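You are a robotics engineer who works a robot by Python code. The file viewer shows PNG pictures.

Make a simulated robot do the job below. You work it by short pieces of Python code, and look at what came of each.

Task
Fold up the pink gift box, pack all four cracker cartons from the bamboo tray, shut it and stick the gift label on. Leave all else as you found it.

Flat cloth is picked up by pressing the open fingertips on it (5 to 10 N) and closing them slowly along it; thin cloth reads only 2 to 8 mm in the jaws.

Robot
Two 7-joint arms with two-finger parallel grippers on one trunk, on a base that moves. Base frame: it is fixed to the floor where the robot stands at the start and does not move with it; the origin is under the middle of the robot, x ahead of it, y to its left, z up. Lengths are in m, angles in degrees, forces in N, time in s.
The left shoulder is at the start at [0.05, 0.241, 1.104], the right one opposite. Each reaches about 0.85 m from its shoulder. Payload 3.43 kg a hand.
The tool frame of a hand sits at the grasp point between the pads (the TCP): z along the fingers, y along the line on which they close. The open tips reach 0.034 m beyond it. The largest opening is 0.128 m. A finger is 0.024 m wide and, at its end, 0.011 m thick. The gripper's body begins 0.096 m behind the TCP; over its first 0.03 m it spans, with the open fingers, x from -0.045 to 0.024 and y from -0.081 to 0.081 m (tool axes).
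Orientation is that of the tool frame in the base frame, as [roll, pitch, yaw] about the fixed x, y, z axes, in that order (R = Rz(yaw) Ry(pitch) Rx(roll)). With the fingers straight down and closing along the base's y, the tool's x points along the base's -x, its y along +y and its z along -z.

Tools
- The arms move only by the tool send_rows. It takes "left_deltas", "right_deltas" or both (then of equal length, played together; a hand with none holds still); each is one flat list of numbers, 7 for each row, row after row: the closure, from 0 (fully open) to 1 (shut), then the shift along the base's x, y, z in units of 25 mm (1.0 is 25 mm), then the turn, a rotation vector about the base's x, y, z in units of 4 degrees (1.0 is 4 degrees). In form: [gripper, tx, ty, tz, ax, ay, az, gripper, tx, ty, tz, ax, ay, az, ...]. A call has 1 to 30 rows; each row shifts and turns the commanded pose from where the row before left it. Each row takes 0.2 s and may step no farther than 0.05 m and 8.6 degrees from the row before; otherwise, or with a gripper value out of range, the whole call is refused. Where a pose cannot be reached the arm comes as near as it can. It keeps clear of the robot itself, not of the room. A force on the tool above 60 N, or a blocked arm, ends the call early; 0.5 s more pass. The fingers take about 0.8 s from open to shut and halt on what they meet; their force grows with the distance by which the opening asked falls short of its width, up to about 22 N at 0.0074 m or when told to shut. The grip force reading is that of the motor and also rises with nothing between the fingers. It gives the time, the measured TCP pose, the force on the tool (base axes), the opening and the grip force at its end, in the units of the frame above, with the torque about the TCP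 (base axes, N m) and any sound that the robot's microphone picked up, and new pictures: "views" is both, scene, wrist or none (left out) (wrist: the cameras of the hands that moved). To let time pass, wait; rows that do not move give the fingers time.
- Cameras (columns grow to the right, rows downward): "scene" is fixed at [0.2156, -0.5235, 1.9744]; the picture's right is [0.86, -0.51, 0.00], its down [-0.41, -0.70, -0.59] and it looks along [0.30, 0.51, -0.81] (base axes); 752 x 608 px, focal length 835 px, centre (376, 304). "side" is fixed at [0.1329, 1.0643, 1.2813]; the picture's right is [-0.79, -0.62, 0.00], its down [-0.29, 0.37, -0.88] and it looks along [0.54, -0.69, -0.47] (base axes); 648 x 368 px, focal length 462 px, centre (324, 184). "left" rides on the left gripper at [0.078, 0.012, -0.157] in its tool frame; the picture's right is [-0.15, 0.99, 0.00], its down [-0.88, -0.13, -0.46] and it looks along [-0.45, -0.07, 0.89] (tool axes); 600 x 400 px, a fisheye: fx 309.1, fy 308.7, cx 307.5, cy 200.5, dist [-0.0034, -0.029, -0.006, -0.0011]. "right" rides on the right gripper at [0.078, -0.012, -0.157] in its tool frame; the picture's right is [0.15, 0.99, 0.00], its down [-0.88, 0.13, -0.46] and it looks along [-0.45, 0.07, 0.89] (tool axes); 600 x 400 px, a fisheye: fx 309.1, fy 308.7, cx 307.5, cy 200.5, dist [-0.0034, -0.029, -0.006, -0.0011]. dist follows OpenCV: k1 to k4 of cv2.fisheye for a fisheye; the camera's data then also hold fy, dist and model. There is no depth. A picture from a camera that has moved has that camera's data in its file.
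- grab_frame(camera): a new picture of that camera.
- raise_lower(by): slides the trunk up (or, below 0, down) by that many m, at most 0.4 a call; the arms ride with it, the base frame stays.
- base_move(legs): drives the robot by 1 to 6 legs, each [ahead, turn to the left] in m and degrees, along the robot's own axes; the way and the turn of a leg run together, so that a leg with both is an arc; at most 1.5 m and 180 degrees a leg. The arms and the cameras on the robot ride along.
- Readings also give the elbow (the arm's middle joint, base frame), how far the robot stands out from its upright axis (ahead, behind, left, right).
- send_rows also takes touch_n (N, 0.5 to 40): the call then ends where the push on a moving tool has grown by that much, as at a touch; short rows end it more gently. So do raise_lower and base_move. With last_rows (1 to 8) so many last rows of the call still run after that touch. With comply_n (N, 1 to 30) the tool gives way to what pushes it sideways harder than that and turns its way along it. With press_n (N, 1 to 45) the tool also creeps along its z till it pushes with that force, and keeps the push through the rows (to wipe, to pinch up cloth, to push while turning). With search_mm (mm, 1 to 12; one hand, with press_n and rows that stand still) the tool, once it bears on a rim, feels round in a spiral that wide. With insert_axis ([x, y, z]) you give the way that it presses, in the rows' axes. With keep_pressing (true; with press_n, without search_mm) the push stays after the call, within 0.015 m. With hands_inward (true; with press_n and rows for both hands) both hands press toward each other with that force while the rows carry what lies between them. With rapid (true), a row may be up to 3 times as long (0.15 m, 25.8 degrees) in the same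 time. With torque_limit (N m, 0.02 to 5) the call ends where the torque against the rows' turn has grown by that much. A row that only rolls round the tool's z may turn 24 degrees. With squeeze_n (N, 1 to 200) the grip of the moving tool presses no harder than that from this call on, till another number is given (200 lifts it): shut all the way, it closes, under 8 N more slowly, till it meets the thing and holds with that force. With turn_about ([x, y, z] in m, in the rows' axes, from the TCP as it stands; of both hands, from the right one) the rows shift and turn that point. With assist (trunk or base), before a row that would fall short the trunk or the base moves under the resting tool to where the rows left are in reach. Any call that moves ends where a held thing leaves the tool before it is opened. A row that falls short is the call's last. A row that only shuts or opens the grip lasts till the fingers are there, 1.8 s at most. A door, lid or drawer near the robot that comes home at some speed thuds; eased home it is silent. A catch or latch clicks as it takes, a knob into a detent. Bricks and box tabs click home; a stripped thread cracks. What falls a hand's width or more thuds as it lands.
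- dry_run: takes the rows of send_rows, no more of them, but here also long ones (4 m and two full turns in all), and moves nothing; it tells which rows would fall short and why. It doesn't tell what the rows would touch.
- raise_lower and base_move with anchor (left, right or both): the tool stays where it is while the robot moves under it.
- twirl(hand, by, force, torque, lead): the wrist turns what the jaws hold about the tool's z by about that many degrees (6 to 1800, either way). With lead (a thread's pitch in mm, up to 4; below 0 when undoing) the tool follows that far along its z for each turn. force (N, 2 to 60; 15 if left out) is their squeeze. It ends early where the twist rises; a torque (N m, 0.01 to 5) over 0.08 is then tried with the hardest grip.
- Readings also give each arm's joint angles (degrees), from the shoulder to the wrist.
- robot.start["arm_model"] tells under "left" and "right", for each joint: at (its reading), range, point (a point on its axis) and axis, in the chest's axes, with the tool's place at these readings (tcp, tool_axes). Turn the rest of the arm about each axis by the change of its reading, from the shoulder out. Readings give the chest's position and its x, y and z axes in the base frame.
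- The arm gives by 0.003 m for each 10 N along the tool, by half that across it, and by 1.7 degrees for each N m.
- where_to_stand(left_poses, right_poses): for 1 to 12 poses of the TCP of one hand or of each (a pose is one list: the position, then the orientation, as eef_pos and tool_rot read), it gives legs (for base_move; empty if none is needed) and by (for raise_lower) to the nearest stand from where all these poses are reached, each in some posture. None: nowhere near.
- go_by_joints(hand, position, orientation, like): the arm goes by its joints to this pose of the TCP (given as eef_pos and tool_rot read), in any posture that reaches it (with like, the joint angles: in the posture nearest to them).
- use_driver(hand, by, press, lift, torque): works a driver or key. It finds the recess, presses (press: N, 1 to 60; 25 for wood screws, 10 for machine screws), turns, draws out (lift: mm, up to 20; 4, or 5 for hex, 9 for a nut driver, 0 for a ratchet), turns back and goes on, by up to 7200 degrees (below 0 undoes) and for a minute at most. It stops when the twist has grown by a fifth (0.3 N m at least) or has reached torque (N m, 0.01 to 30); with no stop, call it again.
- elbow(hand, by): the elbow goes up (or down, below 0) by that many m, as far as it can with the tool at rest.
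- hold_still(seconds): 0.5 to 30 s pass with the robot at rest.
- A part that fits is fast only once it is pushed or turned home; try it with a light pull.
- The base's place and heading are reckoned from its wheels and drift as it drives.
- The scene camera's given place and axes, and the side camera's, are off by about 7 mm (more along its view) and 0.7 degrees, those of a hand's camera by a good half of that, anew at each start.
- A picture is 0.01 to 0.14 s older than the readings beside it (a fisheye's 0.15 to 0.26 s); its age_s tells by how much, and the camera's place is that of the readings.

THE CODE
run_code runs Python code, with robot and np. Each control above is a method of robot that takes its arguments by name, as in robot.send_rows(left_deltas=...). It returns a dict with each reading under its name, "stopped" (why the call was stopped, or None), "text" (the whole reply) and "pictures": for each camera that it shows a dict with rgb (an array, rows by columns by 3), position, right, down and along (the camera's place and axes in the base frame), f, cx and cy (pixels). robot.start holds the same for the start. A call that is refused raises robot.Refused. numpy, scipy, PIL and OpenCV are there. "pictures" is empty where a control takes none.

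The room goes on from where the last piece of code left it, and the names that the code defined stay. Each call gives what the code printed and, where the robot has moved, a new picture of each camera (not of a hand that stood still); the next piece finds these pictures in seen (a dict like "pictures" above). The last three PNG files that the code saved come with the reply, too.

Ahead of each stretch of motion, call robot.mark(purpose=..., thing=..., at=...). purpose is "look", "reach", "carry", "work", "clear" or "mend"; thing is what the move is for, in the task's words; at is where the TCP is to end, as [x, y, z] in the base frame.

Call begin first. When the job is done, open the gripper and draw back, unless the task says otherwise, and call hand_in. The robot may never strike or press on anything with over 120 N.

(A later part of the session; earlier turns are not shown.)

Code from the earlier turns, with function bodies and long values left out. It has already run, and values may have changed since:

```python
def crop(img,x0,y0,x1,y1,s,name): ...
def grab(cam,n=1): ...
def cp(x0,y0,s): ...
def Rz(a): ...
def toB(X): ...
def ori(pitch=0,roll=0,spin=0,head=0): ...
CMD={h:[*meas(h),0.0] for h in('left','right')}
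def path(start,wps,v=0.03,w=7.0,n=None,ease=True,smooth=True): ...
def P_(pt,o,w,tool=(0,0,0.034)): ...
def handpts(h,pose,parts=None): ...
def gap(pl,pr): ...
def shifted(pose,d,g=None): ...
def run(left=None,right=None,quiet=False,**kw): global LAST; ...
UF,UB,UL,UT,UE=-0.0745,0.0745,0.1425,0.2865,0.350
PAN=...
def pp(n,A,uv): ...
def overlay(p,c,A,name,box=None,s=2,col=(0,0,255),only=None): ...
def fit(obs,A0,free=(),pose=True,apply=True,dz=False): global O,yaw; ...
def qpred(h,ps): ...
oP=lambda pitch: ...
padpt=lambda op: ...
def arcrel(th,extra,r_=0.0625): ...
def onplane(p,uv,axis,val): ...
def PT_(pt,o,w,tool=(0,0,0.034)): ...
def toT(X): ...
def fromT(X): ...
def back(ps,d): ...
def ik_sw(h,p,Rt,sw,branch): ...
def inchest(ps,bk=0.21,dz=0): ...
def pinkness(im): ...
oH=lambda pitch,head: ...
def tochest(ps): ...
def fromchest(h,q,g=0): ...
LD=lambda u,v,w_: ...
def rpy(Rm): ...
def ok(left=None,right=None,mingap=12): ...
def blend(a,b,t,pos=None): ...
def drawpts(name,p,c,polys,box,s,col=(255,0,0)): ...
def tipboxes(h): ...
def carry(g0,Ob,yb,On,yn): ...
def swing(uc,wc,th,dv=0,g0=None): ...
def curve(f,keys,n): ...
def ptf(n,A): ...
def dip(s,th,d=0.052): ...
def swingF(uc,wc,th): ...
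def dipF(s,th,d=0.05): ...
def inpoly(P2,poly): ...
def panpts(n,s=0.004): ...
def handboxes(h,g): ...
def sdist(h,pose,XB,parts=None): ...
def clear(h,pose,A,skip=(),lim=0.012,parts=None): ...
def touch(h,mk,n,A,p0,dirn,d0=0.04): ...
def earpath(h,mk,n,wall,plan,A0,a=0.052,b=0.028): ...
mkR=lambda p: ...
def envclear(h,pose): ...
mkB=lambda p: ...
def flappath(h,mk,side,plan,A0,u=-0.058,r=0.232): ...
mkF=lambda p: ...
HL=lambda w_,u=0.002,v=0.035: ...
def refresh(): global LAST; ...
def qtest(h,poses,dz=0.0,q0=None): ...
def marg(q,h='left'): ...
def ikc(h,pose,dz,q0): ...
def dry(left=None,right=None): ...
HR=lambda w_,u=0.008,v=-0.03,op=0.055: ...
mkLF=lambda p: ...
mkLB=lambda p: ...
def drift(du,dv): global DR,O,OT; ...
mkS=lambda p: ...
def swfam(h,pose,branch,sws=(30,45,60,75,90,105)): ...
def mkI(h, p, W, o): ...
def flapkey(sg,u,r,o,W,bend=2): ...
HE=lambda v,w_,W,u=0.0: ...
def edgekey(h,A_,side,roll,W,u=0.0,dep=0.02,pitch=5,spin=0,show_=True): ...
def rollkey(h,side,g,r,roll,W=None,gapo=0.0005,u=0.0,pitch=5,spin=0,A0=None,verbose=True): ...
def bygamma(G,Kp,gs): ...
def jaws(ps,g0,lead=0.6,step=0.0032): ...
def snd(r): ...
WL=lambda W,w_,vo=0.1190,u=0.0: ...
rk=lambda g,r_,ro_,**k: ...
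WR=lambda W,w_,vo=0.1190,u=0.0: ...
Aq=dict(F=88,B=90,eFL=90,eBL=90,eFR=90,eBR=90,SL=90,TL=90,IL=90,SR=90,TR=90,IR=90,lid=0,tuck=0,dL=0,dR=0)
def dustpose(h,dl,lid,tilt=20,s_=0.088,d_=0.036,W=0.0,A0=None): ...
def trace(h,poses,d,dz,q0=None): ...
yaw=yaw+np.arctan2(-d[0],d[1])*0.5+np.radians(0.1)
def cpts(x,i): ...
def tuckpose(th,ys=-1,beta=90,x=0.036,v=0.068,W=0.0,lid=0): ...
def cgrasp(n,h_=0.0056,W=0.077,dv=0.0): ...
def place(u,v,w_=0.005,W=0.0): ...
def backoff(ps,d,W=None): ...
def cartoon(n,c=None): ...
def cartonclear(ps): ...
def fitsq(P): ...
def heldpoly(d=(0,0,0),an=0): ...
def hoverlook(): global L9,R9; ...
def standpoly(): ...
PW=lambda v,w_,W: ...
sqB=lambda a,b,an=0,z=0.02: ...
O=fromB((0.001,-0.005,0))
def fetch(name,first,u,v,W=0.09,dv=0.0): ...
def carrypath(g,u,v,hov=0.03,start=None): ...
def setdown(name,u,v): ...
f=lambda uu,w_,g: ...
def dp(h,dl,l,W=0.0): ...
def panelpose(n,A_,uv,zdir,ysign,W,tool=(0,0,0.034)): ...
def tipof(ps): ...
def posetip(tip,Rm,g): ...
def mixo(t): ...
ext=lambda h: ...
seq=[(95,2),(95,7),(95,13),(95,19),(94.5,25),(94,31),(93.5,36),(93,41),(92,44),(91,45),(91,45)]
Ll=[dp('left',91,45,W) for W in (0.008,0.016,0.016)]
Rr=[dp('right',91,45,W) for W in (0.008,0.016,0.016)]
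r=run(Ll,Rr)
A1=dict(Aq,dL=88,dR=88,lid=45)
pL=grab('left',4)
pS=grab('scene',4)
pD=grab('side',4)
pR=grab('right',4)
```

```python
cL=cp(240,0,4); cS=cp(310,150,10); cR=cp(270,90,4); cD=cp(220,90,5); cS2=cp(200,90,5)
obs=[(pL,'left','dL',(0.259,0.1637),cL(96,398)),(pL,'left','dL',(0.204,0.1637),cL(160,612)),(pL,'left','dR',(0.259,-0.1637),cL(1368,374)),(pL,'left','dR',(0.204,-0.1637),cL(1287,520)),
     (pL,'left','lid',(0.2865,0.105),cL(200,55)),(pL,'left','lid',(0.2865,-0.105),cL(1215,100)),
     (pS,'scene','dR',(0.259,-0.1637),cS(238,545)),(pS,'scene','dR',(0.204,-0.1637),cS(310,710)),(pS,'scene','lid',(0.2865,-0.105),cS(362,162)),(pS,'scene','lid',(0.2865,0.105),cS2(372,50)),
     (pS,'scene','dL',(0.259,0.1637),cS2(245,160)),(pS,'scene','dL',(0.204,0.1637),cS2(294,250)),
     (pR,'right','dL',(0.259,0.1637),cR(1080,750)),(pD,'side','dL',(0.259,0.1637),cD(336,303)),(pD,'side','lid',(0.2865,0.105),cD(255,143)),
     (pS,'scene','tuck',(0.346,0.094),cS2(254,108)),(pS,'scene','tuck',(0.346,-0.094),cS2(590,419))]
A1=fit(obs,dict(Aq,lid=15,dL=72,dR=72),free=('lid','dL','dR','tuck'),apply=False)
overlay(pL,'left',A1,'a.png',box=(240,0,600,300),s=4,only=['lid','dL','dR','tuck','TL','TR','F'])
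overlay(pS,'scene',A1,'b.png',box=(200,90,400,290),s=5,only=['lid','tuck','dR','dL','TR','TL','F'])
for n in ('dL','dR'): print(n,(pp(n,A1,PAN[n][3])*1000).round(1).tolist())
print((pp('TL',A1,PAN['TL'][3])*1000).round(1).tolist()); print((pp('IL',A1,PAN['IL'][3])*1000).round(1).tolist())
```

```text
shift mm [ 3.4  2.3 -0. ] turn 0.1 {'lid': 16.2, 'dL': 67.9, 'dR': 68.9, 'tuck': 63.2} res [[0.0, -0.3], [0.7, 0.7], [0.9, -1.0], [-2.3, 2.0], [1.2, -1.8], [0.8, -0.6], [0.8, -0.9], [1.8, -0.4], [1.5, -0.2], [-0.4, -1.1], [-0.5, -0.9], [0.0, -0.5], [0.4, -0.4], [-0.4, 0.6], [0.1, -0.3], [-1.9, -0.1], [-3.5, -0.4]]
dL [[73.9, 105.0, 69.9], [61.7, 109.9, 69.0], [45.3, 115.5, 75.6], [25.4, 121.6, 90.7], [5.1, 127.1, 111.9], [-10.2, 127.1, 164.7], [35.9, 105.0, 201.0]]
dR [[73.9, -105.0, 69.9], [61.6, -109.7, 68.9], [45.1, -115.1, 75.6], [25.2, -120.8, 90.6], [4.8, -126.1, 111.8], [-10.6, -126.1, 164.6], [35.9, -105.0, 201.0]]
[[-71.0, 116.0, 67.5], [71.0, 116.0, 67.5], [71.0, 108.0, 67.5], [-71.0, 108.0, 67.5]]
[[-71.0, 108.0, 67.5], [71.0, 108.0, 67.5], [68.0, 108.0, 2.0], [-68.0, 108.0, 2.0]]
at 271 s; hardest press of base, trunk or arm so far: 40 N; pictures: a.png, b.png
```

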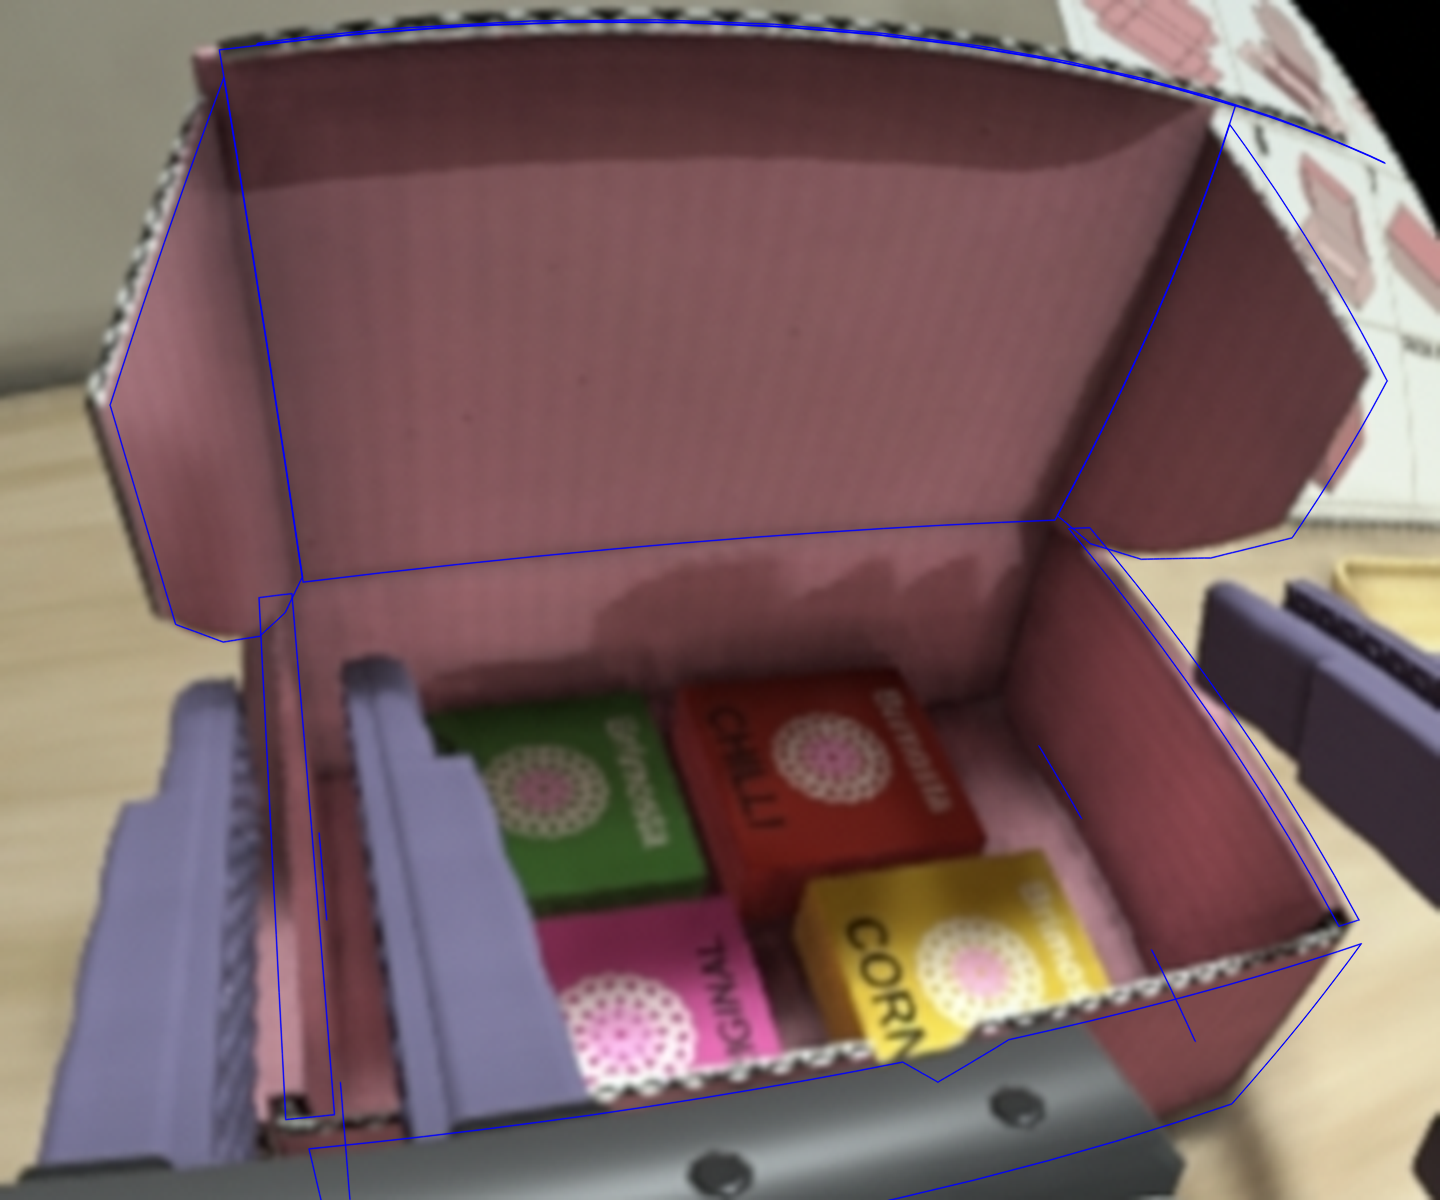

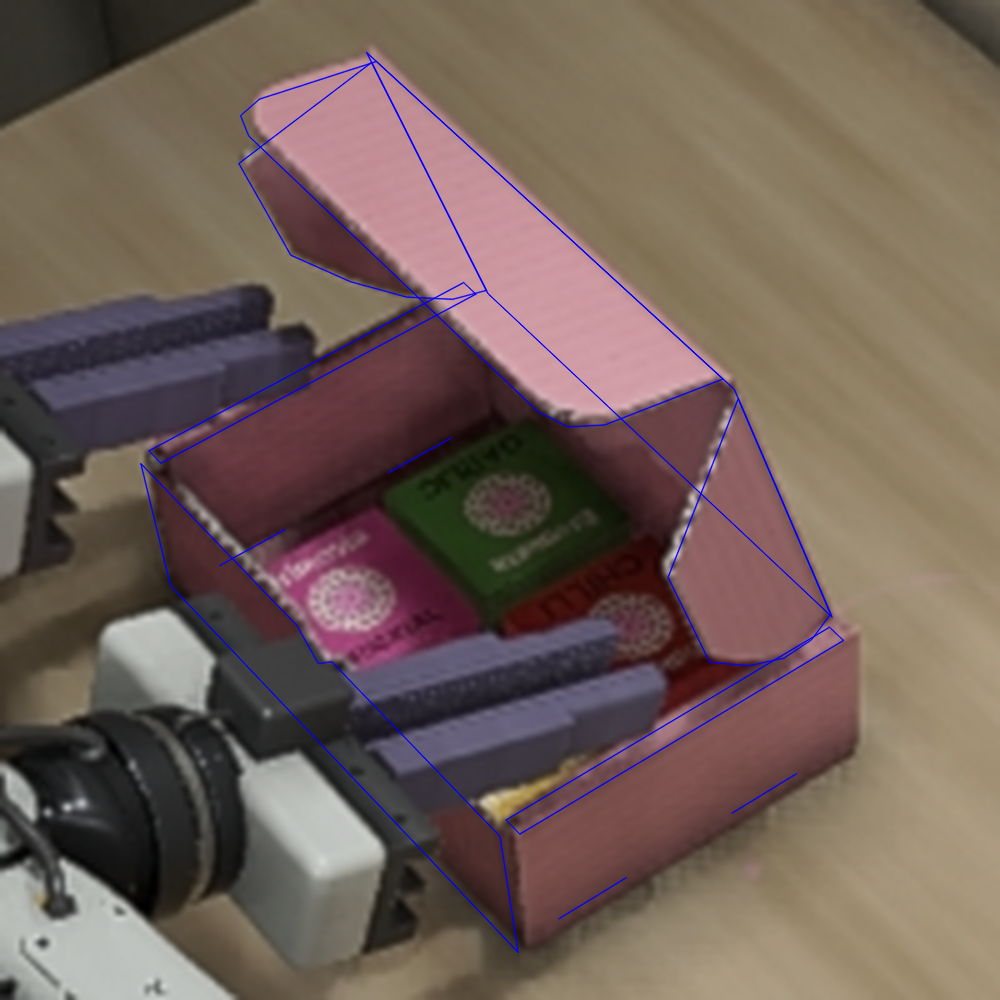

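```python
O=O+Rz(yaw)@np.array([0.0015,0.0015,0])
Aq['tuck']=63
def Aof(dl,l,dr=None,tuck=63): return dict(Aq,dL=dl,dR=dl if dr is None else dr,lid=l,tuck=tuck)
def lpush(dl,l,o,s_=0.086,d_=0.040,gapm=0.0,W=0.0):
    A_=Aof(dl,l); Rp,t=ptf('dL',A_); nrm=-Rp[:,2]   # outer normal
    if nrm[1]<0: nrm=-nrm
    p0=Rp@np.array([UL+s_,0.105+d_,0])+t
    p=touch('left',lambda p:P_(p,o,0.0),'dL',A_,p0,nrm)
    return P_(p+nrm*(0.0014+gapm),o,W)
oL=ori(20,-20,180)
print(np.round(Rz(yaw).T@CMD['left'][1],2), np.round(ori(71,0,180),2))
for dl,l in [(68,16),(80,12),(98,10),(98,30),(96,46)]:
    ps=lpush(dl,l,oL); print(dl,l,tipof(ps).round(3),clear('left',ps,Aof(dl,l),lim=0.02),gap([ps],[dp('right',min(dl,95),l)]))
# right hand approach
def rpre(s_,d_,W): return dustpose('right',69,16,tilt=26,s_=s_,d_=d_,W=W)
RA=path(tuple(CMD['right']),[rpre(0.072,0.086,0.04),rpre(0.085,0.040,0.024)],v=0.022,w=7.5)
RA=jaws(RA,CMD['right'][2],lead=0.3)
RA+=[dp('right',69,16,W) for W in (0.010,0,0)]
l0=lpush(68,16,oL,gapm=0.005)
LA=path(tuple(CMD['left']),[blend(tuple(CMD['left']),l0,0.45,None)[:0]+P_([-0.022,0.150,0.112],ori(50,-10,180),0.004),l0],v=0.022,w=7.5,n=len(RA)-1)
LA=jaws(LA,CMD['left'][2],lead=0.3); LA[-1]=l0; LA+=[l0]
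A16=Aof(68,16,69)
for a,b in zip(LA,RA): print(tipof(a).round(3),round(0.128*(1-a[2]),3),clear('left',a,A16,lim=0.01),'|',tipof(b).round(3),round(0.128*(1-b[2]),3),clear('right',b,A16,lim=0.01))
ok(LA,RA)
print('left'); trace('left',LA,0,0)
```

```text
[[ 0.33  0.01  0.95]
 [ 0.02 -1.    0.01]
 [ 0.95  0.01 -0.33]] [[ 0.33 -0.    0.95]
 [-0.   -1.    0.  ]
 [ 0.95 -0.   -0.33]]
68 16 [0.02  0.133 0.142] {'dL': (1, 'f+')} [185]
80 12 [0.02  0.125 0.144] {'dL': (1, 'f+')} [156]
98 10 [0.019 0.11  0.146] {'dL': (1, 'f+')} [118]
98 30 [-0.004  0.11   0.122] {'tuck': (18, 'f+r'), 'dL': (1, 'f+')} [125]
96 46 [-0.016  0.112  0.098] {'lid': (11, 'f+r'), 'tuck': (18, 'f+r'), 'dL': (1, 'f+')} [142]
[-0.016  0.108  0.101] 0.016 {} | [-0.016 -0.108  0.101] 0.016 {}
[-0.017  0.118  0.103] 0.011 {} | [-0.016 -0.113  0.103] 0.023 {}
[-0.019  0.13   0.106] 0.011 {} | [-0.017 -0.119  0.106] 0.028 {}
[-0.02   0.141  0.109] 0.006 {} | [-0.019 -0.124  0.109] 0.032 {}
[-0.018  0.147  0.113] 0.006 {} | [-0.02  -0.13   0.112] 0.037 {}
[-0.012  0.147  0.118] 0.006 {'dL': (8, 'f+')} | [-0.018 -0.133  0.117] 0.037 {}
[-0.003  0.145  0.123] 0.002 {'dL': (5, 'f+')} | [-0.005 -0.129  0.126] 0.031 {}
[0.005 0.143 0.129] 0.002 {'dL': (2, 'f+')} | [ 0.009 -0.123  0.135] 0.026 {}
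[0.012 0.14  0.135] 0.002 {'dL': (0, 'f+')} | [ 0.015 -0.12   0.139] 0.026 {}
[0.019 0.139 0.14 ] 0.002 {'dL': (4, 'f+')} | [ 0.015 -0.12   0.139] 0.01 {'dR': (3, 'f-r')}
[0.022 0.138 0.142] 0.0 {'dL': (6, 'f+')} | [ 0.015 -0.12   0.139] 0.0 {'dR': (-2, 'f-')}
[0.022 0.138 0.142] 0.0 {'dL': (6, 'f+')} | [ 0.015 -0.12   0.139] 0.0 {'dR': (-2, 'f-')}
rows 12 min gap 86 | every row is in reach
left
    [111, 13, -134, 131, -159, 91, 139] err 0.0 marg 5 elbow [-0.2   0.32  0.4 ]
    [110, 22, -129, 133, -159, 86, 132] err 0.0 marg 5 elbow [-0.21  0.36  0.4 ]
    [106, 33, -121, 134, -156, 81, 121] err 0.0 marg 8 elbow [-0.23  0.42  0.37]
    [102, 42, -112, 135, -150, 77, 110] err 0.0 marg 9 elbow [-0.25  0.45  0.35]
    [99, 47, -103, 132, -141, 73, 101] err 0.0 marg 12 elbow [-0.27  0.47  0.34]
    [97, 49, -98, 128, -130, 69, 93] err 0.0 marg 16 elbow [-0.28  0.48  0.33]
    [97, 49, -94, 122, -120, 67, 85] err 0.0 marg 22 elbow [-0.28  0.48  0.33]
    [97, 48, -90, 116, -110, 67, 76] err 0.0 marg 28 elbow [-0.27  0.48  0.33]
    [97, 46, -88, 109, -100, 68, 69] err 0.0 marg 35 elbow [-0.27  0.47  0.34]
    [97, 44, -87, 102, -93, 69, 62] err 0.0 marg 42 elbow [-0.26  0.46  0.34]
    [98, 43, -88, 98, -89, 70, 60] err 0.0 marg 45 elbow [-0.26  0.46  0.34]
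    [98, 43, -88, 98, -89, 70, 60] err 0.0 marg 45 elbow [-0.26  0.46  0.34]
at 271 s; hardest press of base, trunk or arm so far: 40 N; pictures: scene, side
```

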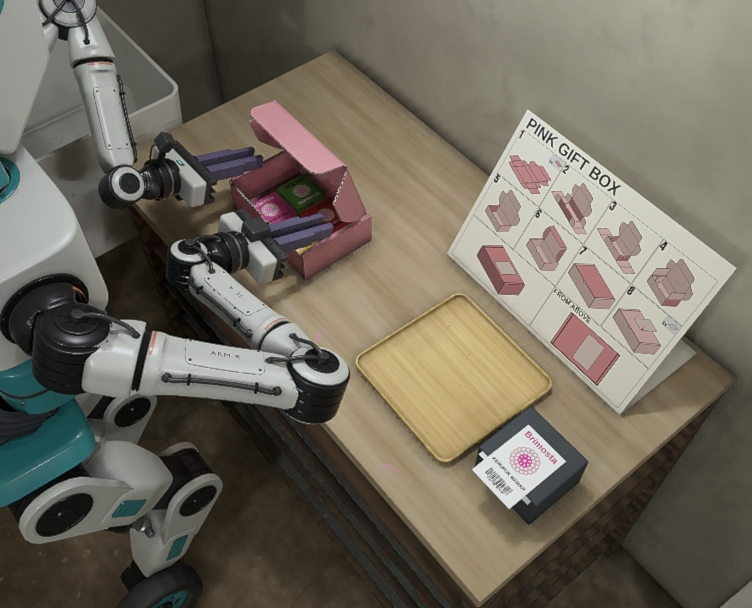

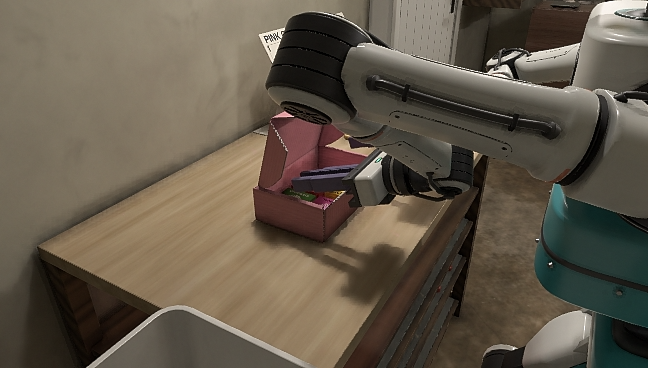

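```python
l0=lpush(68,16,oL,d_=0.043,gapm=0.006)
LA=path(tuple(CMD['left']),[P_([-0.022,0.150,0.112],ori(50,-10,180),0.004),P_([0.008,0.156,0.134],ori(27,-18,180),0.0),l0],v=0.022,w=7.8,n=len(RA)-1)
LA=jaws(LA,CMD['left'][2],lead=0.3); LA[-1]=l0; LA+=[l0]
print([clear('left',a,A16,lim=0.012) for a in LA])
LA2=LA+[l0]; RA2=RA+[RA[-1]]
if ok(LA2,RA2):
    robot.mark(purpose='mend',thing='pink gift box (dust flaps that sprang out with the lid)',at=RA[-1][0].round(4).tolist())
    r=run(LA2,RA2); print(snd(r),toT(r['left_elbow']).round(2),toT(r['right_elbow']).round(2))
    pS=grab('scene',2); overlay(pS,'scene',A16,'b.png',box=(200,60,420,290),s=4,only=['lid','tuck','dR','dL','SR','F'])
```

```text
[{}, {}, {}, {}, {}, {}, {}, {}, {'dL': (10, 'f+')}, {'dL': (7, 'f+')}, {'dL': (7, 'f+')}, {'dL': (7, 'f+')}]
rows 13 min gap 86 | every row is in reach
t 273.6 stopped: None {}
  left box [0.0084 0.1529 0.1709] err mm [ 0.1  1.7 -1. ] ang 0.3 F [ 0.6 -0.2 -0.3] T [-0.01 -0.01  0.  ] w 0.0 ff 16.0 q [121, 40, -117, 99, -73, 53, 56]
  right box [-0.0068 -0.1231  0.1645] err mm [-0.4  2.  -0.6] ang 0.5 F [-0.1  0.2  2. ] T [ 0.09 -0.06  0.06] w 0.0018 ff 21.9 q [88, 48, -80, 121, 57, -77, 53]
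[] [-0.23  0.37  0.42] [-0.22 -0.51  0.3 ]
at 274 s; hardest press of base, trunk or arm so far: 40 N; pictures: scene, right, left, side, b.png
```

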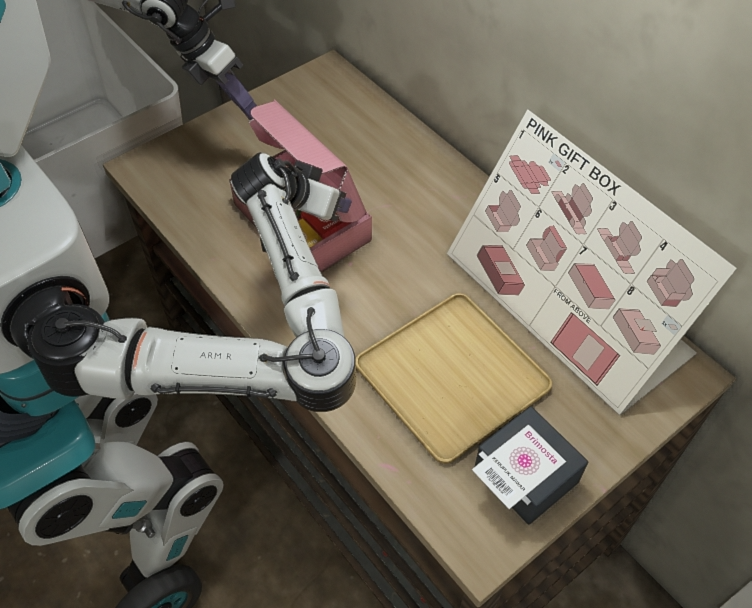

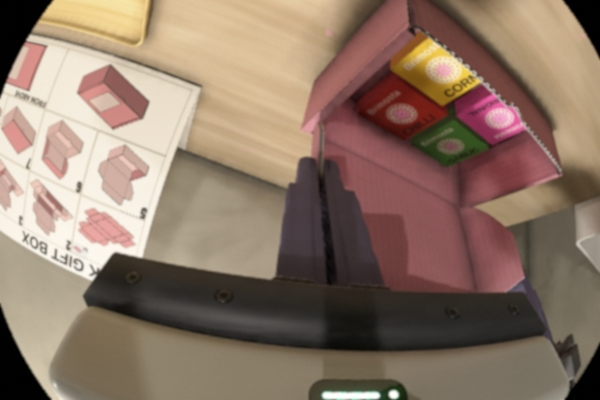

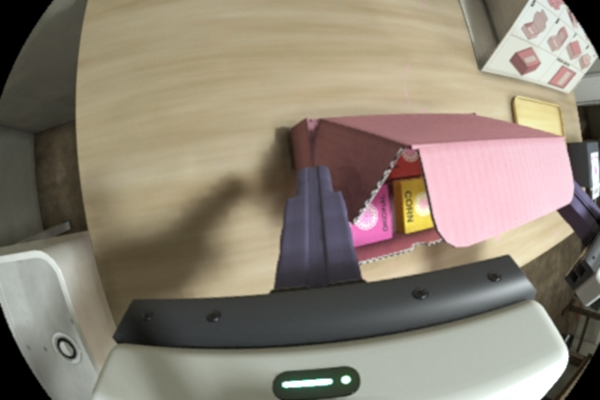

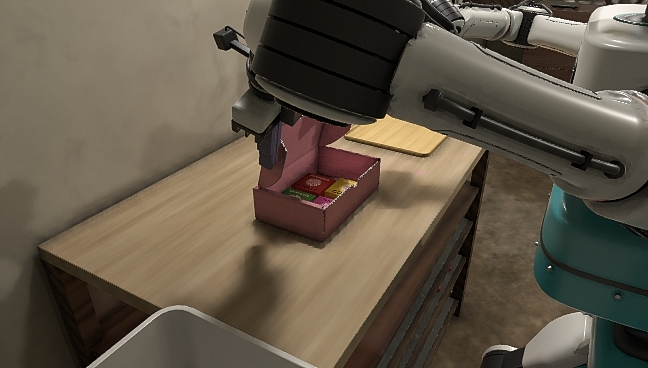

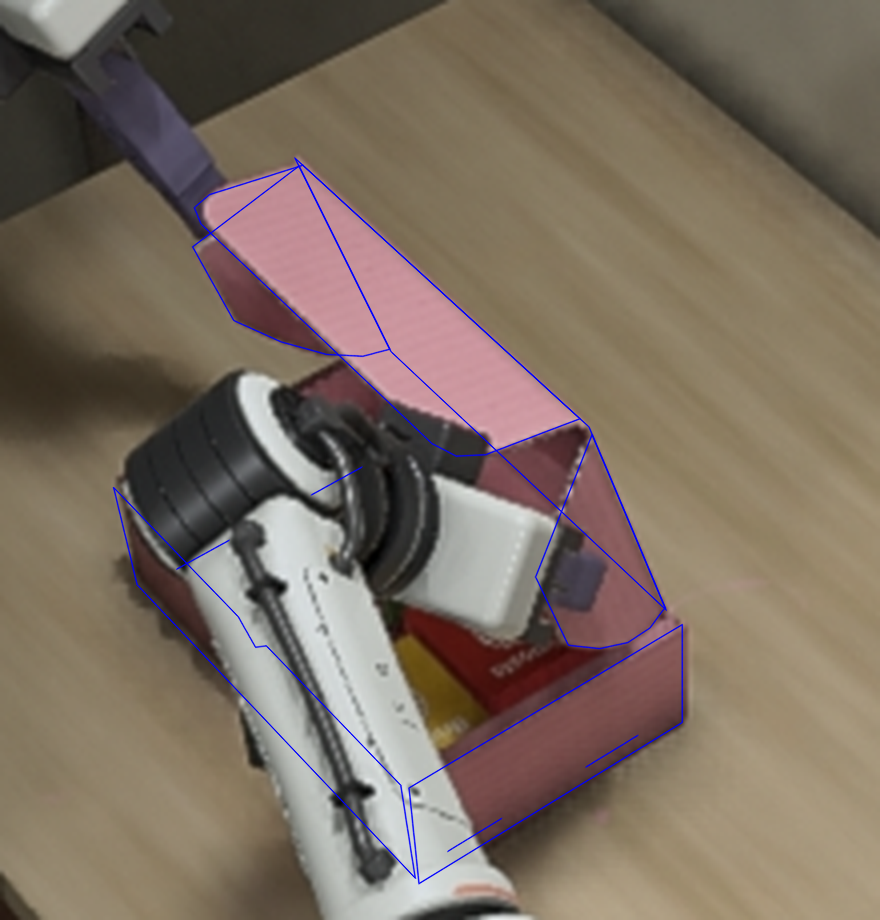

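```python
seq=[(70,14,70),(75,11,77),(82,9,86),(89,9,95),(94,11,100),(95,16,100),(95,22,100),(94.5,28,100),(94,34,99),(93,39,98),(92.5,43,97),(91,46,96),(91,46,96)]
Rr=[dp('right',a,l) for a,l,b in seq]
Ll=[lpush(b,l,oL,s_=0.088,d_=0.043) for a,l,b in seq]
print([clear('left',p,Aof(b,l),skip=('dL',),lim=0.012) for p,(a,l,b) in zip(Ll,seq)])
if ok(Ll,Rr):
    robot.mark(purpose='work',thing='pink gift box (dust flaps in, lid down)',at=Rr[-1][0].round(4).tolist())
    r=run(Ll,Rr); print(snd(r),toT(r['left_elbow']).round(2),toT(r['right_elbow']).round(2))
    A1=Aof(92,46)
    pS=grab('scene',2); overlay(pS,'scene',A1,'b.png',box=(200,90,400,290),s=4,only=['lid','tuck','dR','SR'])
    pL=grab('left',2); overlay(pL,'left',A1,'a.png',box=(200,50,600,300),s=3,only=['lid','tuck','dL','TL'])
```

```text
[{}, {}, {}, {}, {}, {}, {}, {}, {}, {}, {}, {}, {}]
rows 13 min gap 117 | every row is in reach
t 276.5 stopped: None {}
  left box [-0.0311  0.1235  0.1271] err mm [-0.2  0.9 -0.5] ang 0.3 F [-1.8  1.8 -1.2] T [0.07 0.03 0.01] w 0.0 ff 16.3 q [122, 38, -123, 109, -81, 45, 70]
  right box [-0.0482 -0.104   0.1076] err mm [-1.5  0.6 -1.2] ang 0.9 F [ 1.8 -0.9  2.4] T [-0.11 -0.12 -0.12] w 0.0018 ff 22.3 q [79, 37, -108, 134, -4, -99, 105]
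[] [-0.23  0.36  0.42] [-0.19 -0.47  0.25]
at 276 s; hardest press of base, trunk or arm so far: 40 N; pictures: scene, right, left, side, b.png, a.png
```

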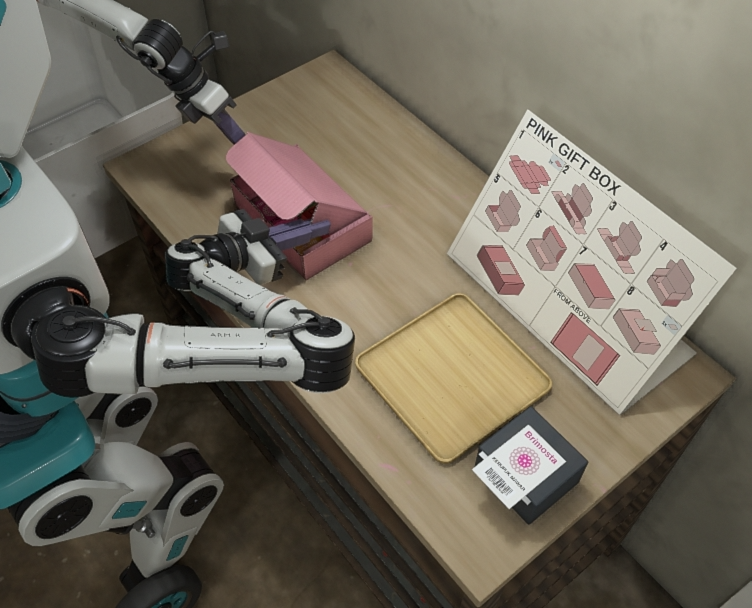

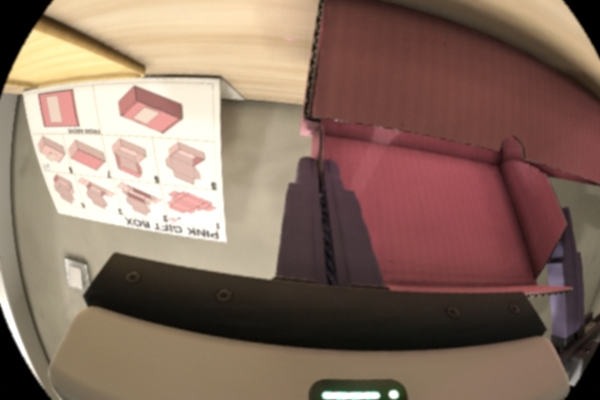

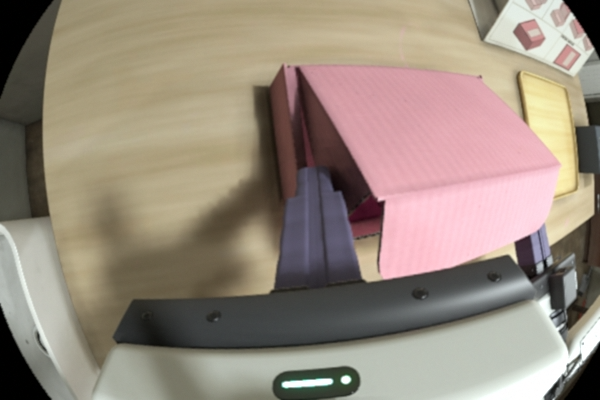

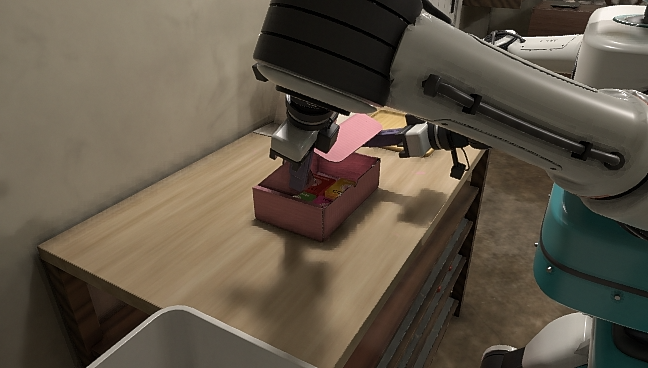

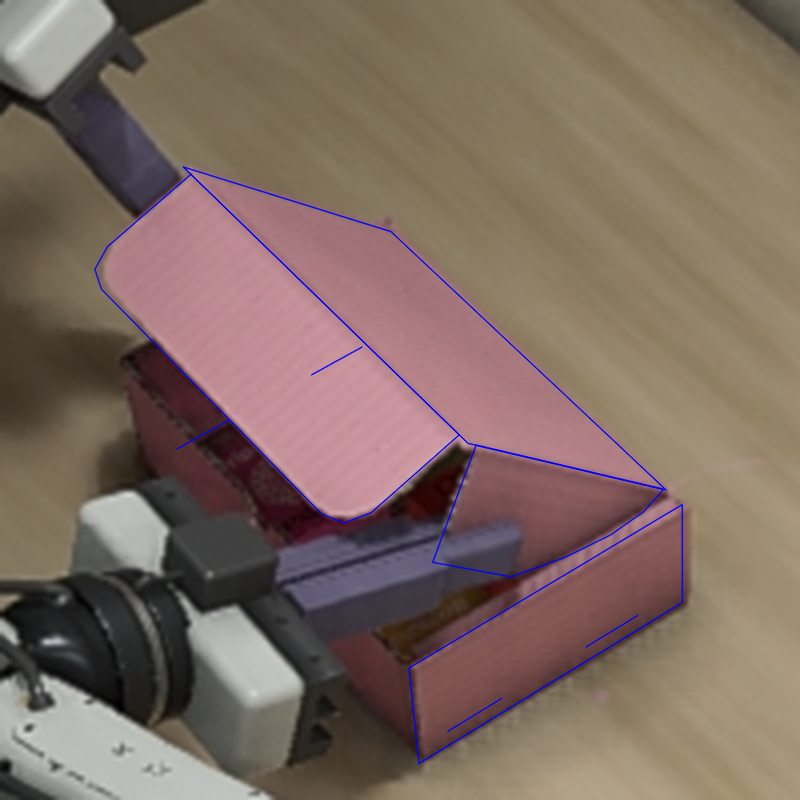

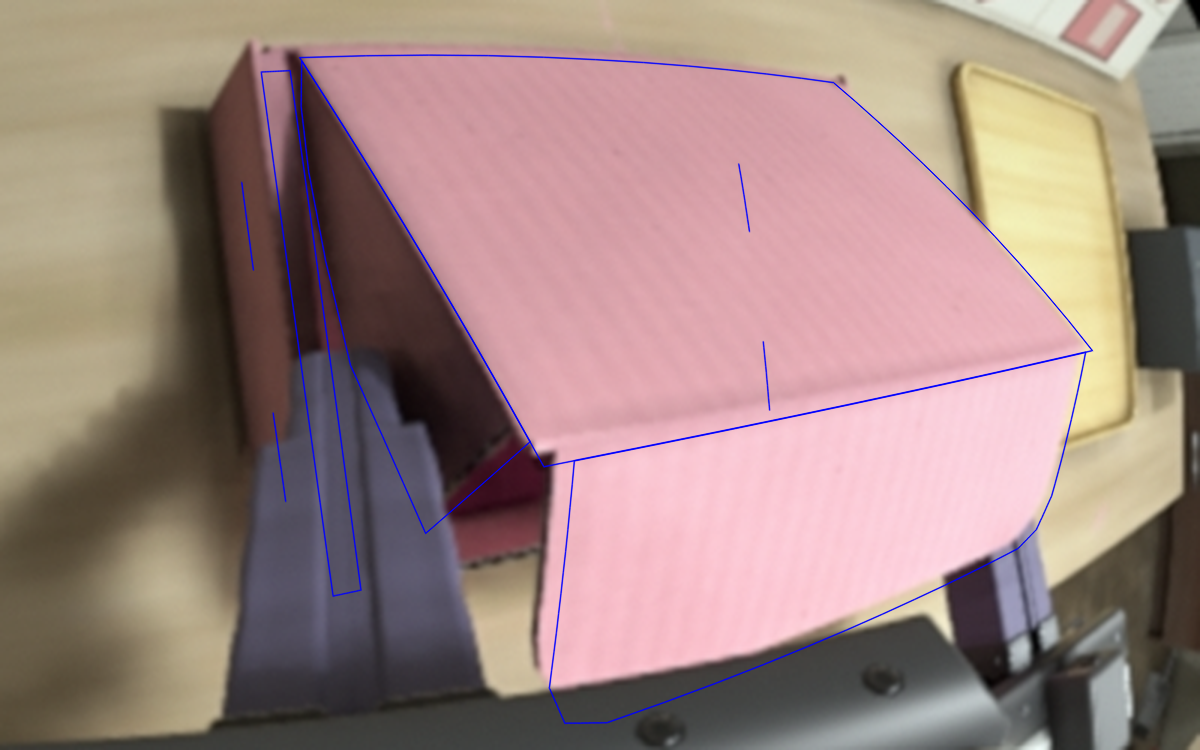

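```python
oL2=ori(12,-15,180)
def lpress(l,s_=0.098,v=0.02,gapm=0.0,o=None):
    o=oL2 if o is None else o
    A_=Aof(89,l); Rp,t=ptf('lid',A_); nrm=-Rp[:,2]
    if nrm@[np.cos(np.radians(l)),0,np.sin(np.radians(l))]<0: nrm=-nrm
    # the corner of the closed finger ends that meets the lid first
    C=np.array([[x,y,0.034] for x in(-.011,.011) for y in(-.0095,.0095)]); c=C[np.argmin(C@o.T@nrm)]
    return P_(Rp@np.array([UL+s_,v,0])+t+nrm*(0.0014+gapm),o,0.0,tool=c)
for l in (45,60,70,90): print(l,tipof(lpress(l)).round(4),clear('left',lpress(l),Aof(89,l),lim=0.02))
st=tuple(CMD['left'])
LA=path(st,[shifted(st,(0.008,0.012,0.012)),P_([0.014,0.122,0.155],ori(16,-18,180),0),P_([0.022,0.085,0.164],oL2,0),lpress(45,gapm=0.014)],v=0.03)
LA+=[lpress(45,gapm=0.005),lpress(45.5),lpress(45.5),lpress(45.5)]
for p in LA: print(tipof(p).round(3),clear('left',p,Aof(89,45),lim=0.008))
if ok(LA,None):
    robot.mark(purpose='reach',thing='pink gift box (top of the lid)',at=LA[-1][0].round(4).tolist())
    r=run(LA,None); print(snd(r),toT(r['left_elbow']).round(2))
```

```text
45 [0.017  0.0114 0.143 ] {'lid': (1, 'f-')}
60 [0.0011 0.0114 0.1229] {'lid': (1, 'f-')}
70 [-0.0064  0.0114  0.1075] {'lid': (2, 'f-')}
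90 [-0.0127  0.0114  0.0741] {'lid': (2, 'f-')}
[-0.014  0.118  0.105] {'dL': (2, 'f+')}
[-0.003  0.123  0.124] {'dL': (7, 'f+')}
[0.01  0.119 0.146] {'lid': (4, 'f+'), 'dL': (2, 'f+')}
[0.018 0.103 0.16 ] {}
[0.022 0.076 0.161] {}
[0.024 0.047 0.158] {}
[0.026 0.023 0.155] {}
[0.027 0.011 0.153] {}
[0.02  0.011 0.146] {'lid': (6, 'f-')}
[0.016 0.011 0.142] {'lid': (1, 'f-')}
[0.016 0.011 0.142] {'lid': (1, 'f-')}
[0.016 0.011 0.142] {'lid': (1, 'f-')}
rows 12 min gap 101 | every row is in reach
t 278.9 stopped: None {}
  left box [0.0102 0.0209 0.1739] err mm [ 0.9  0.9 -0.6] ang 0.3 F [-0.1  0.2  0. ] T [-0.01 -0.01  0.01] w 0.0 ff 15.7 q [118, 14, -114, 79, -62, 61, 59]
  right box [-0.0488 -0.1038  0.1087] err mm [-2.   0.7 -0.1] ang 0.9 F [ 1.2 -0.1  2.6] T [-0.16 -0.22 -0.09] w 0.0018 ff 22.5 q [79, 37, -108, 134, -4, -99, 105]
[] [-0.18  0.24  0.44]
at 279 s; hardest press of base, trunk or arm so far: 40 N; pictures: scene, left, side
```

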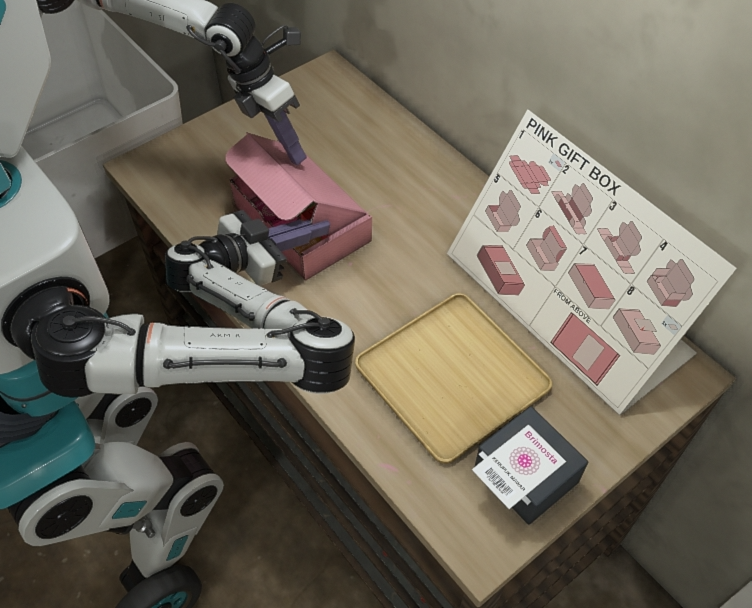

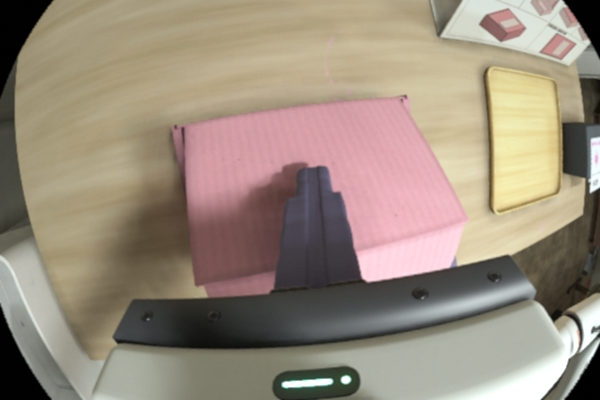

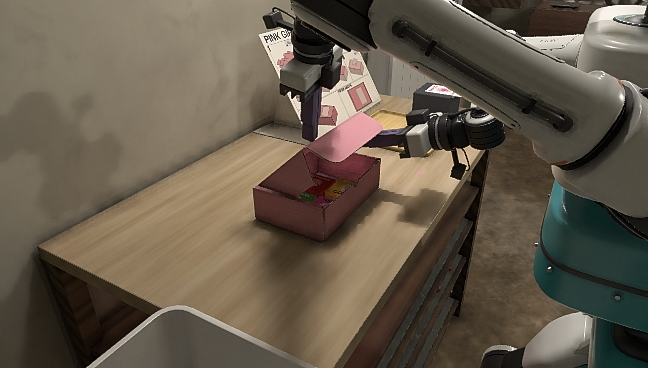

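```python
oR=ori(42,10,0)
def rpush(th,l,x=0.040,v=-0.02,gapm=0.0,o=None):
    o=oR if o is None else o
    A_=Aof(89,l,tuck=th); Rp,t=ptf('tuck',A_); nrm=-Rp[:,2]; a=np.radians(l+th)
    if nrm@[np.cos(a),0,np.sin(a)]<0: nrm=-nrm
    C=np.array([[xx,y,0.034] for xx in(-.011,.011) for y in(-.0095,.0095)]); depth=(C@o.T@nrm).min()-np.array([0,0,.034])@o.T@nrm
    return P_(Rp@np.array([UT+x,v,0])+t+nrm*(0.0014+gapm-depth),o,0.0)
def farx(ps,th,l):
    Rp,t=ptf('tuck',Aof(89,l,tuck=th)); C=np.array([[xx,y,0.034] for xx in(-.011,.011) for y in(-.0095,.0095)])
    X=(toB(ps[0]+C@ps[1].T)-t)@Rp; i=np.argmin(np.abs(X[:,2])); return round(X[i,0]-UT,3)
for th,l,x in [(63,45,.036),(75,47,.038),(90,50,.040),(105,54,.042),(114,58,.042),(114,64,.042),(114,68,.041),(114,70,.038)]:
    ps=rpush(th,l,x); A_=Aof(89,l,tuck=th)
    print(th,l,tipof(ps).round(3),'contact x',farx(ps,th,l),'tuck tip',pp('tuck',A_,[(0.35,0)])[0].round(4),clear('right',ps,A_,lim=0.012),gap([lpress(l)],[ps]))
st=tuple(CMD['right'])
RA=[dp('right',91,46,0.008),dp('right',91,46,0.016)]
wps=[P_([-0.040,-0.105,0.097],ori(66,0,0),0.016),P_([-0.066,-0.105,0.097],ori(57,1,0),0.016),P_([-0.094,-0.103,0.100],ori(48,4,0),0.016),P_([-0.122,-0.085,0.130],ori(43,8,0),0.008),P_([-0.112,-0.045,0.180],oR,0.0),rpush(63,45,0.036,gapm=0.018)]
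RB=jaws(path(RA[-1],wps,v=0.026),RA[-1][2],lead=0); RB[-1]=wps[-1]
for p in RB: print(tipof(p).round(3),round(0.128*(1-p[2]),3),clear('right',p,Aof(88,44),lim=0.012),clear('right',p,Aof(88,46),lim=0.012),toT(handpts('right',p))[:,0].min().round(3))
ok([lpress(46.5)]*len(RA+RB),RA+RB)
trace('right',RB+[rpush(114,68)],0,0)
```

```text
63 45 [-0.064 -0.02   0.166] contact x 0.047 tuck tip [-0.0877  0.      0.1502] {'tuck': (1, 'f-')} [54]
75 47 [-0.065 -0.02   0.15 ] contact x 0.05 tuck tip [-0.0847  0.      0.1326] {'tuck': (2, 'f-')} [56]
90 50 [-0.065 -0.02   0.133] contact x 0.03 tuck tip [-0.0766  0.      0.1119] {'tuck': (2, 'f-')} [55]
105 54 [-0.064 -0.02   0.116] contact x 0.034 tuck tip [-0.0648  0.      0.0934] {'tuck': (1, 'f-')} [51]
114 58 [-0.062 -0.02   0.104] contact x 0.035 tuck tip [-0.0565  0.      0.0814] {'tuck': (1, 'f+')} [47]
114 64 [-0.066 -0.02   0.089] contact x 0.036 tuck tip [-0.0571  0.      0.0677] {'tuck': (1, 'f-')} [48]
114 68 [-0.067 -0.02   0.081] contact x 0.032 tuck tip [-0.0568  0.      0.0585] {'F': (4, 'f-'), 'tuck': (1, 'f+')} [48]
114 70 [-0.068 -0.02   0.079] contact x 0.03 tuck tip [-0.0564  0.      0.0539] {'F': (2, 'f-'), 'tuck': (1, 'f-')} [47]
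[-0.024 -0.105  0.098] 0.016 {'dR': (3, 'f-')} {'tuck': (12, 'f+r'), 'dR': (3, 'f-')} -0.296
[-0.043 -0.105  0.097] 0.016 {'dR': (3, 'f-')} {'dR': (3, 'f-')} -0.308
[-0.063 -0.105  0.097] 0.016 {'dR': (9, 'f-')} {'dR': (7, 'f-')} -0.316
[-0.082 -0.104  0.099] 0.016 {} {} -0.32
[-0.099 -0.099  0.107] 0.016 {} {} -0.323
[-0.114 -0.089  0.122] 0.01 {} {} -0.329
[-0.119 -0.077  0.14 ] 0.006 {} {} -0.329
[-0.116 -0.063  0.158] 0.006 {} {} -0.325
[-0.11  -0.048  0.174] 0.001 {} {} -0.318
[-0.095 -0.035  0.181] 0.001 {} {} -0.302
[-0.078 -0.025  0.182] 0.001 {} {} -0.285
[-0.069 -0.02   0.183] 0.0 {} {} -0.277
rows 14 min gap 54 | right hand would fall short: row 7, 8 (row 7: joint 4 at its end (1 is at the shoulder); short by 0.02 m and 5.0 degrees; another posture of the arm reaches the last pose; with assist the robot looks for a place from which the rows are in reach)
    [69, 40, -96, 136, -4, -98, 95] err 0.0 marg 8 elbow [-0.25 -0.4   0.21]
    [75, 39, -98, 140, 6, -100, 98] err 0.0 marg 4 elbow [-0.24 -0.4   0.23]
    [96, 36, -111, 142, 24, -96, 112] err 0.0 marg 2 elbow [-0.23 -0.39  0.32]
    [103, 37, -111, 143, 36, -91, 115] err 3.1 marg 1 elbow [-0.23 -0.39  0.35]
    [109, 37, -109, 143, 47, -86, 115] err 8.0 marg 1 elbow [-0.24 -0.39  0.38]
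    [115, 36, -108, 143, 56, -82, 116] err 11.2 marg 1 elbow [-0.25 -0.39  0.4 ]
    [119, 36, -106, 143, 62, -80, 117] err 6.3 marg 1 elbow [-0.25 -0.39  0.42]
    [119, 35, -102, 142, 65, -81, 116] err 0.0 marg 2 elbow [-0.25 -0.38  0.43]
    [121, 33, -100, 139, 69, -80, 115] err 0.0 marg 5 elbow [-0.25 -0.37  0.44]
    [121, 31, -100, 135, 70, -79, 112] err 0.0 marg 9 elbow [-0.25 -0.36  0.44]
    [119, 29, -99, 130, 69, -79, 110] err 0.0 marg 14 elbow [-0.24 -0.35  0.43]
    [118, 28, -99, 128, 69, -79, 109] err 0.0 marg 16 elbow [-0.24 -0.35  0.43]
    [99, 28, -102, 130, 47, -83, 114] err 0.0 marg 14 elbow [-0.2  -0.35  0.34]
at 279 s; hardest press of base, trunk or arm so far: 40 N; pictures: scene, side
```

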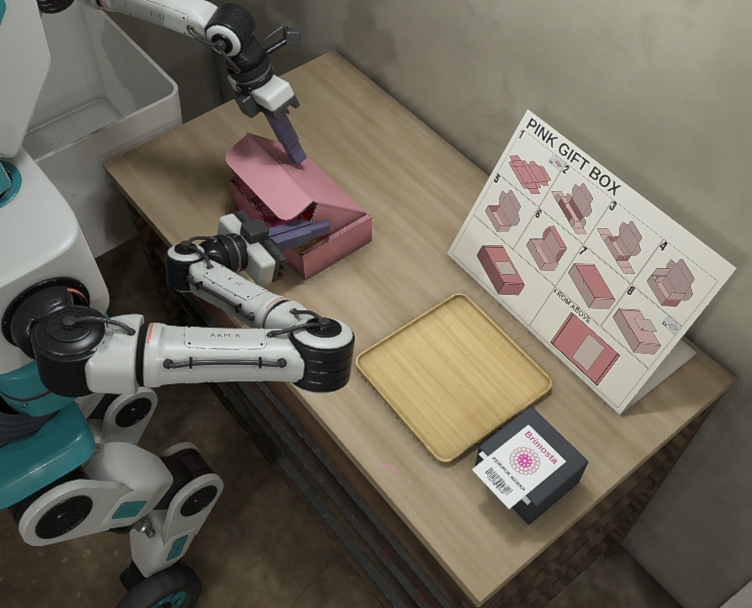

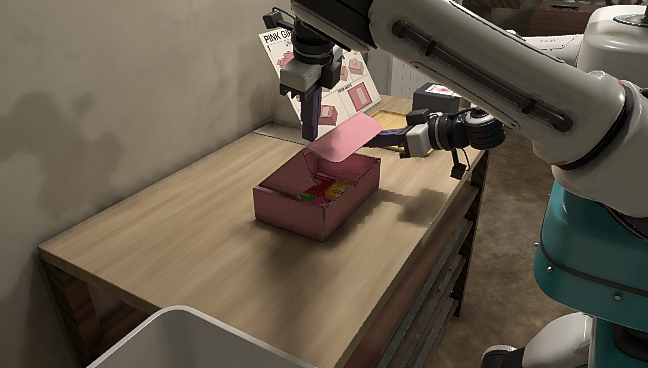

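```python
oR=ori(40,10,0)
wps=[P_([-0.040,-0.105,0.097],ori(65,0,0),0.016),P_([-0.068,-0.107,0.097],ori(55,1,0),0.016),P_([-0.076,-0.132,0.112],ori(46,4,0),0.004),P_([-0.070,-0.135,0.165],ori(41,8,0),0.0),P_([-0.068,-0.100,0.194],oR,0.0),rpush(63,45,0.036,gapm=0.018)]
RB=jaws(path(RA[-1],wps,v=0.024),RA[-1][2],lead=0); RB[-1]=wps[-1]
good=True
for p in RB:
    c1,c2=clear('right',p,Aof(88,43),lim=0.012),clear('right',p,Aof(88,46),lim=0.012)
    print(tipof(p).round(3),round(0.128*(1-p[2]),3),c1,c2)
    if any(v[0]<6 for c in(c1,c2) for k,v in c.items() if k!='dR'): good=False
Rr=RA+RB+[RB[-1]]; Ll=[lpress(46.5)]*len(Rr)
if ok(Ll,Rr) and good:
    robot.mark(purpose='reach',thing='pink gift box (tuck flap)',at=Rr[-1][0].round(4).tolist())
    r=run(Ll,Rr); print(snd(r),toT(r['right_elbow']).round(2))
    A1=Aof(88,45)
    pS=grab('scene',2); pR=grab('right',2); pD=grab('side',2); pL=grab('left',2)
    overlay(pR,'right',A1,'a.png',box=(100,0,550,300),s=3,only=['lid','tuck','F','TR','TL'])
    overlay(pD,'side',A1,'b.png',box=(220,90,420,260),s=5,only=['lid','dL','tuck','SL','F'])
```

```text
[-0.024 -0.105  0.098] 0.016 {'dR': (3, 'f-')} {'tuck': (11, 'f+r'), 'dR': (3, 'f-')}
[-0.044 -0.105  0.097] 0.016 {'dR': (4, 'f-')} {'dR': (4, 'f-')}
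[-0.062 -0.109  0.098] 0.016 {'dR': (11, 'f+')} {'dR': (8, 'f+')}
[-0.072 -0.121  0.105] 0.009 {} {}
[-0.074 -0.131  0.122] 0.003 {} {}
[-0.072 -0.134  0.143] 0.003 {} {}
[-0.07  -0.13   0.164] 0.0 {} {}
[-0.069 -0.116  0.181] 0.0 {} {}
[-0.068 -0.096  0.191] 0.0 {} {}
[-0.068 -0.073  0.19 ] 0.0 {} {}
[-0.069 -0.049  0.187] 0.0 {} {}
[-0.069 -0.029  0.184] 0.0 {} {}
[-0.069 -0.02   0.182] 0.0 {} {}
rows 16 min gap 53 | every row is in reach
t 282.7 stopped: None {}
  left box [0.0086 0.0209 0.1737] err mm [0.5 0.8 0.4] ang 0.4 F [1.  0.2 1.2] T [-0.01 -0.04  0.02] w 0.0 ff 15.9 q [118, 14, -114, 80, -62, 61, 59]
  right box [-0.0929 -0.0232  0.2075] err mm [-1.8  1.3 -0.7] ang 0.8 F [-0.  -0.1  0.1] T [0.   0.02 0.  ] w 0.0001 ff 16.9 q [97, 28, -79, 127, 63, -96, 101]
[] [-0.17 -0.42  0.34]
at 283 s; hardest press of base, trunk or arm so far: 40 N; pictures: scene, right, side, a.png, b.png
```

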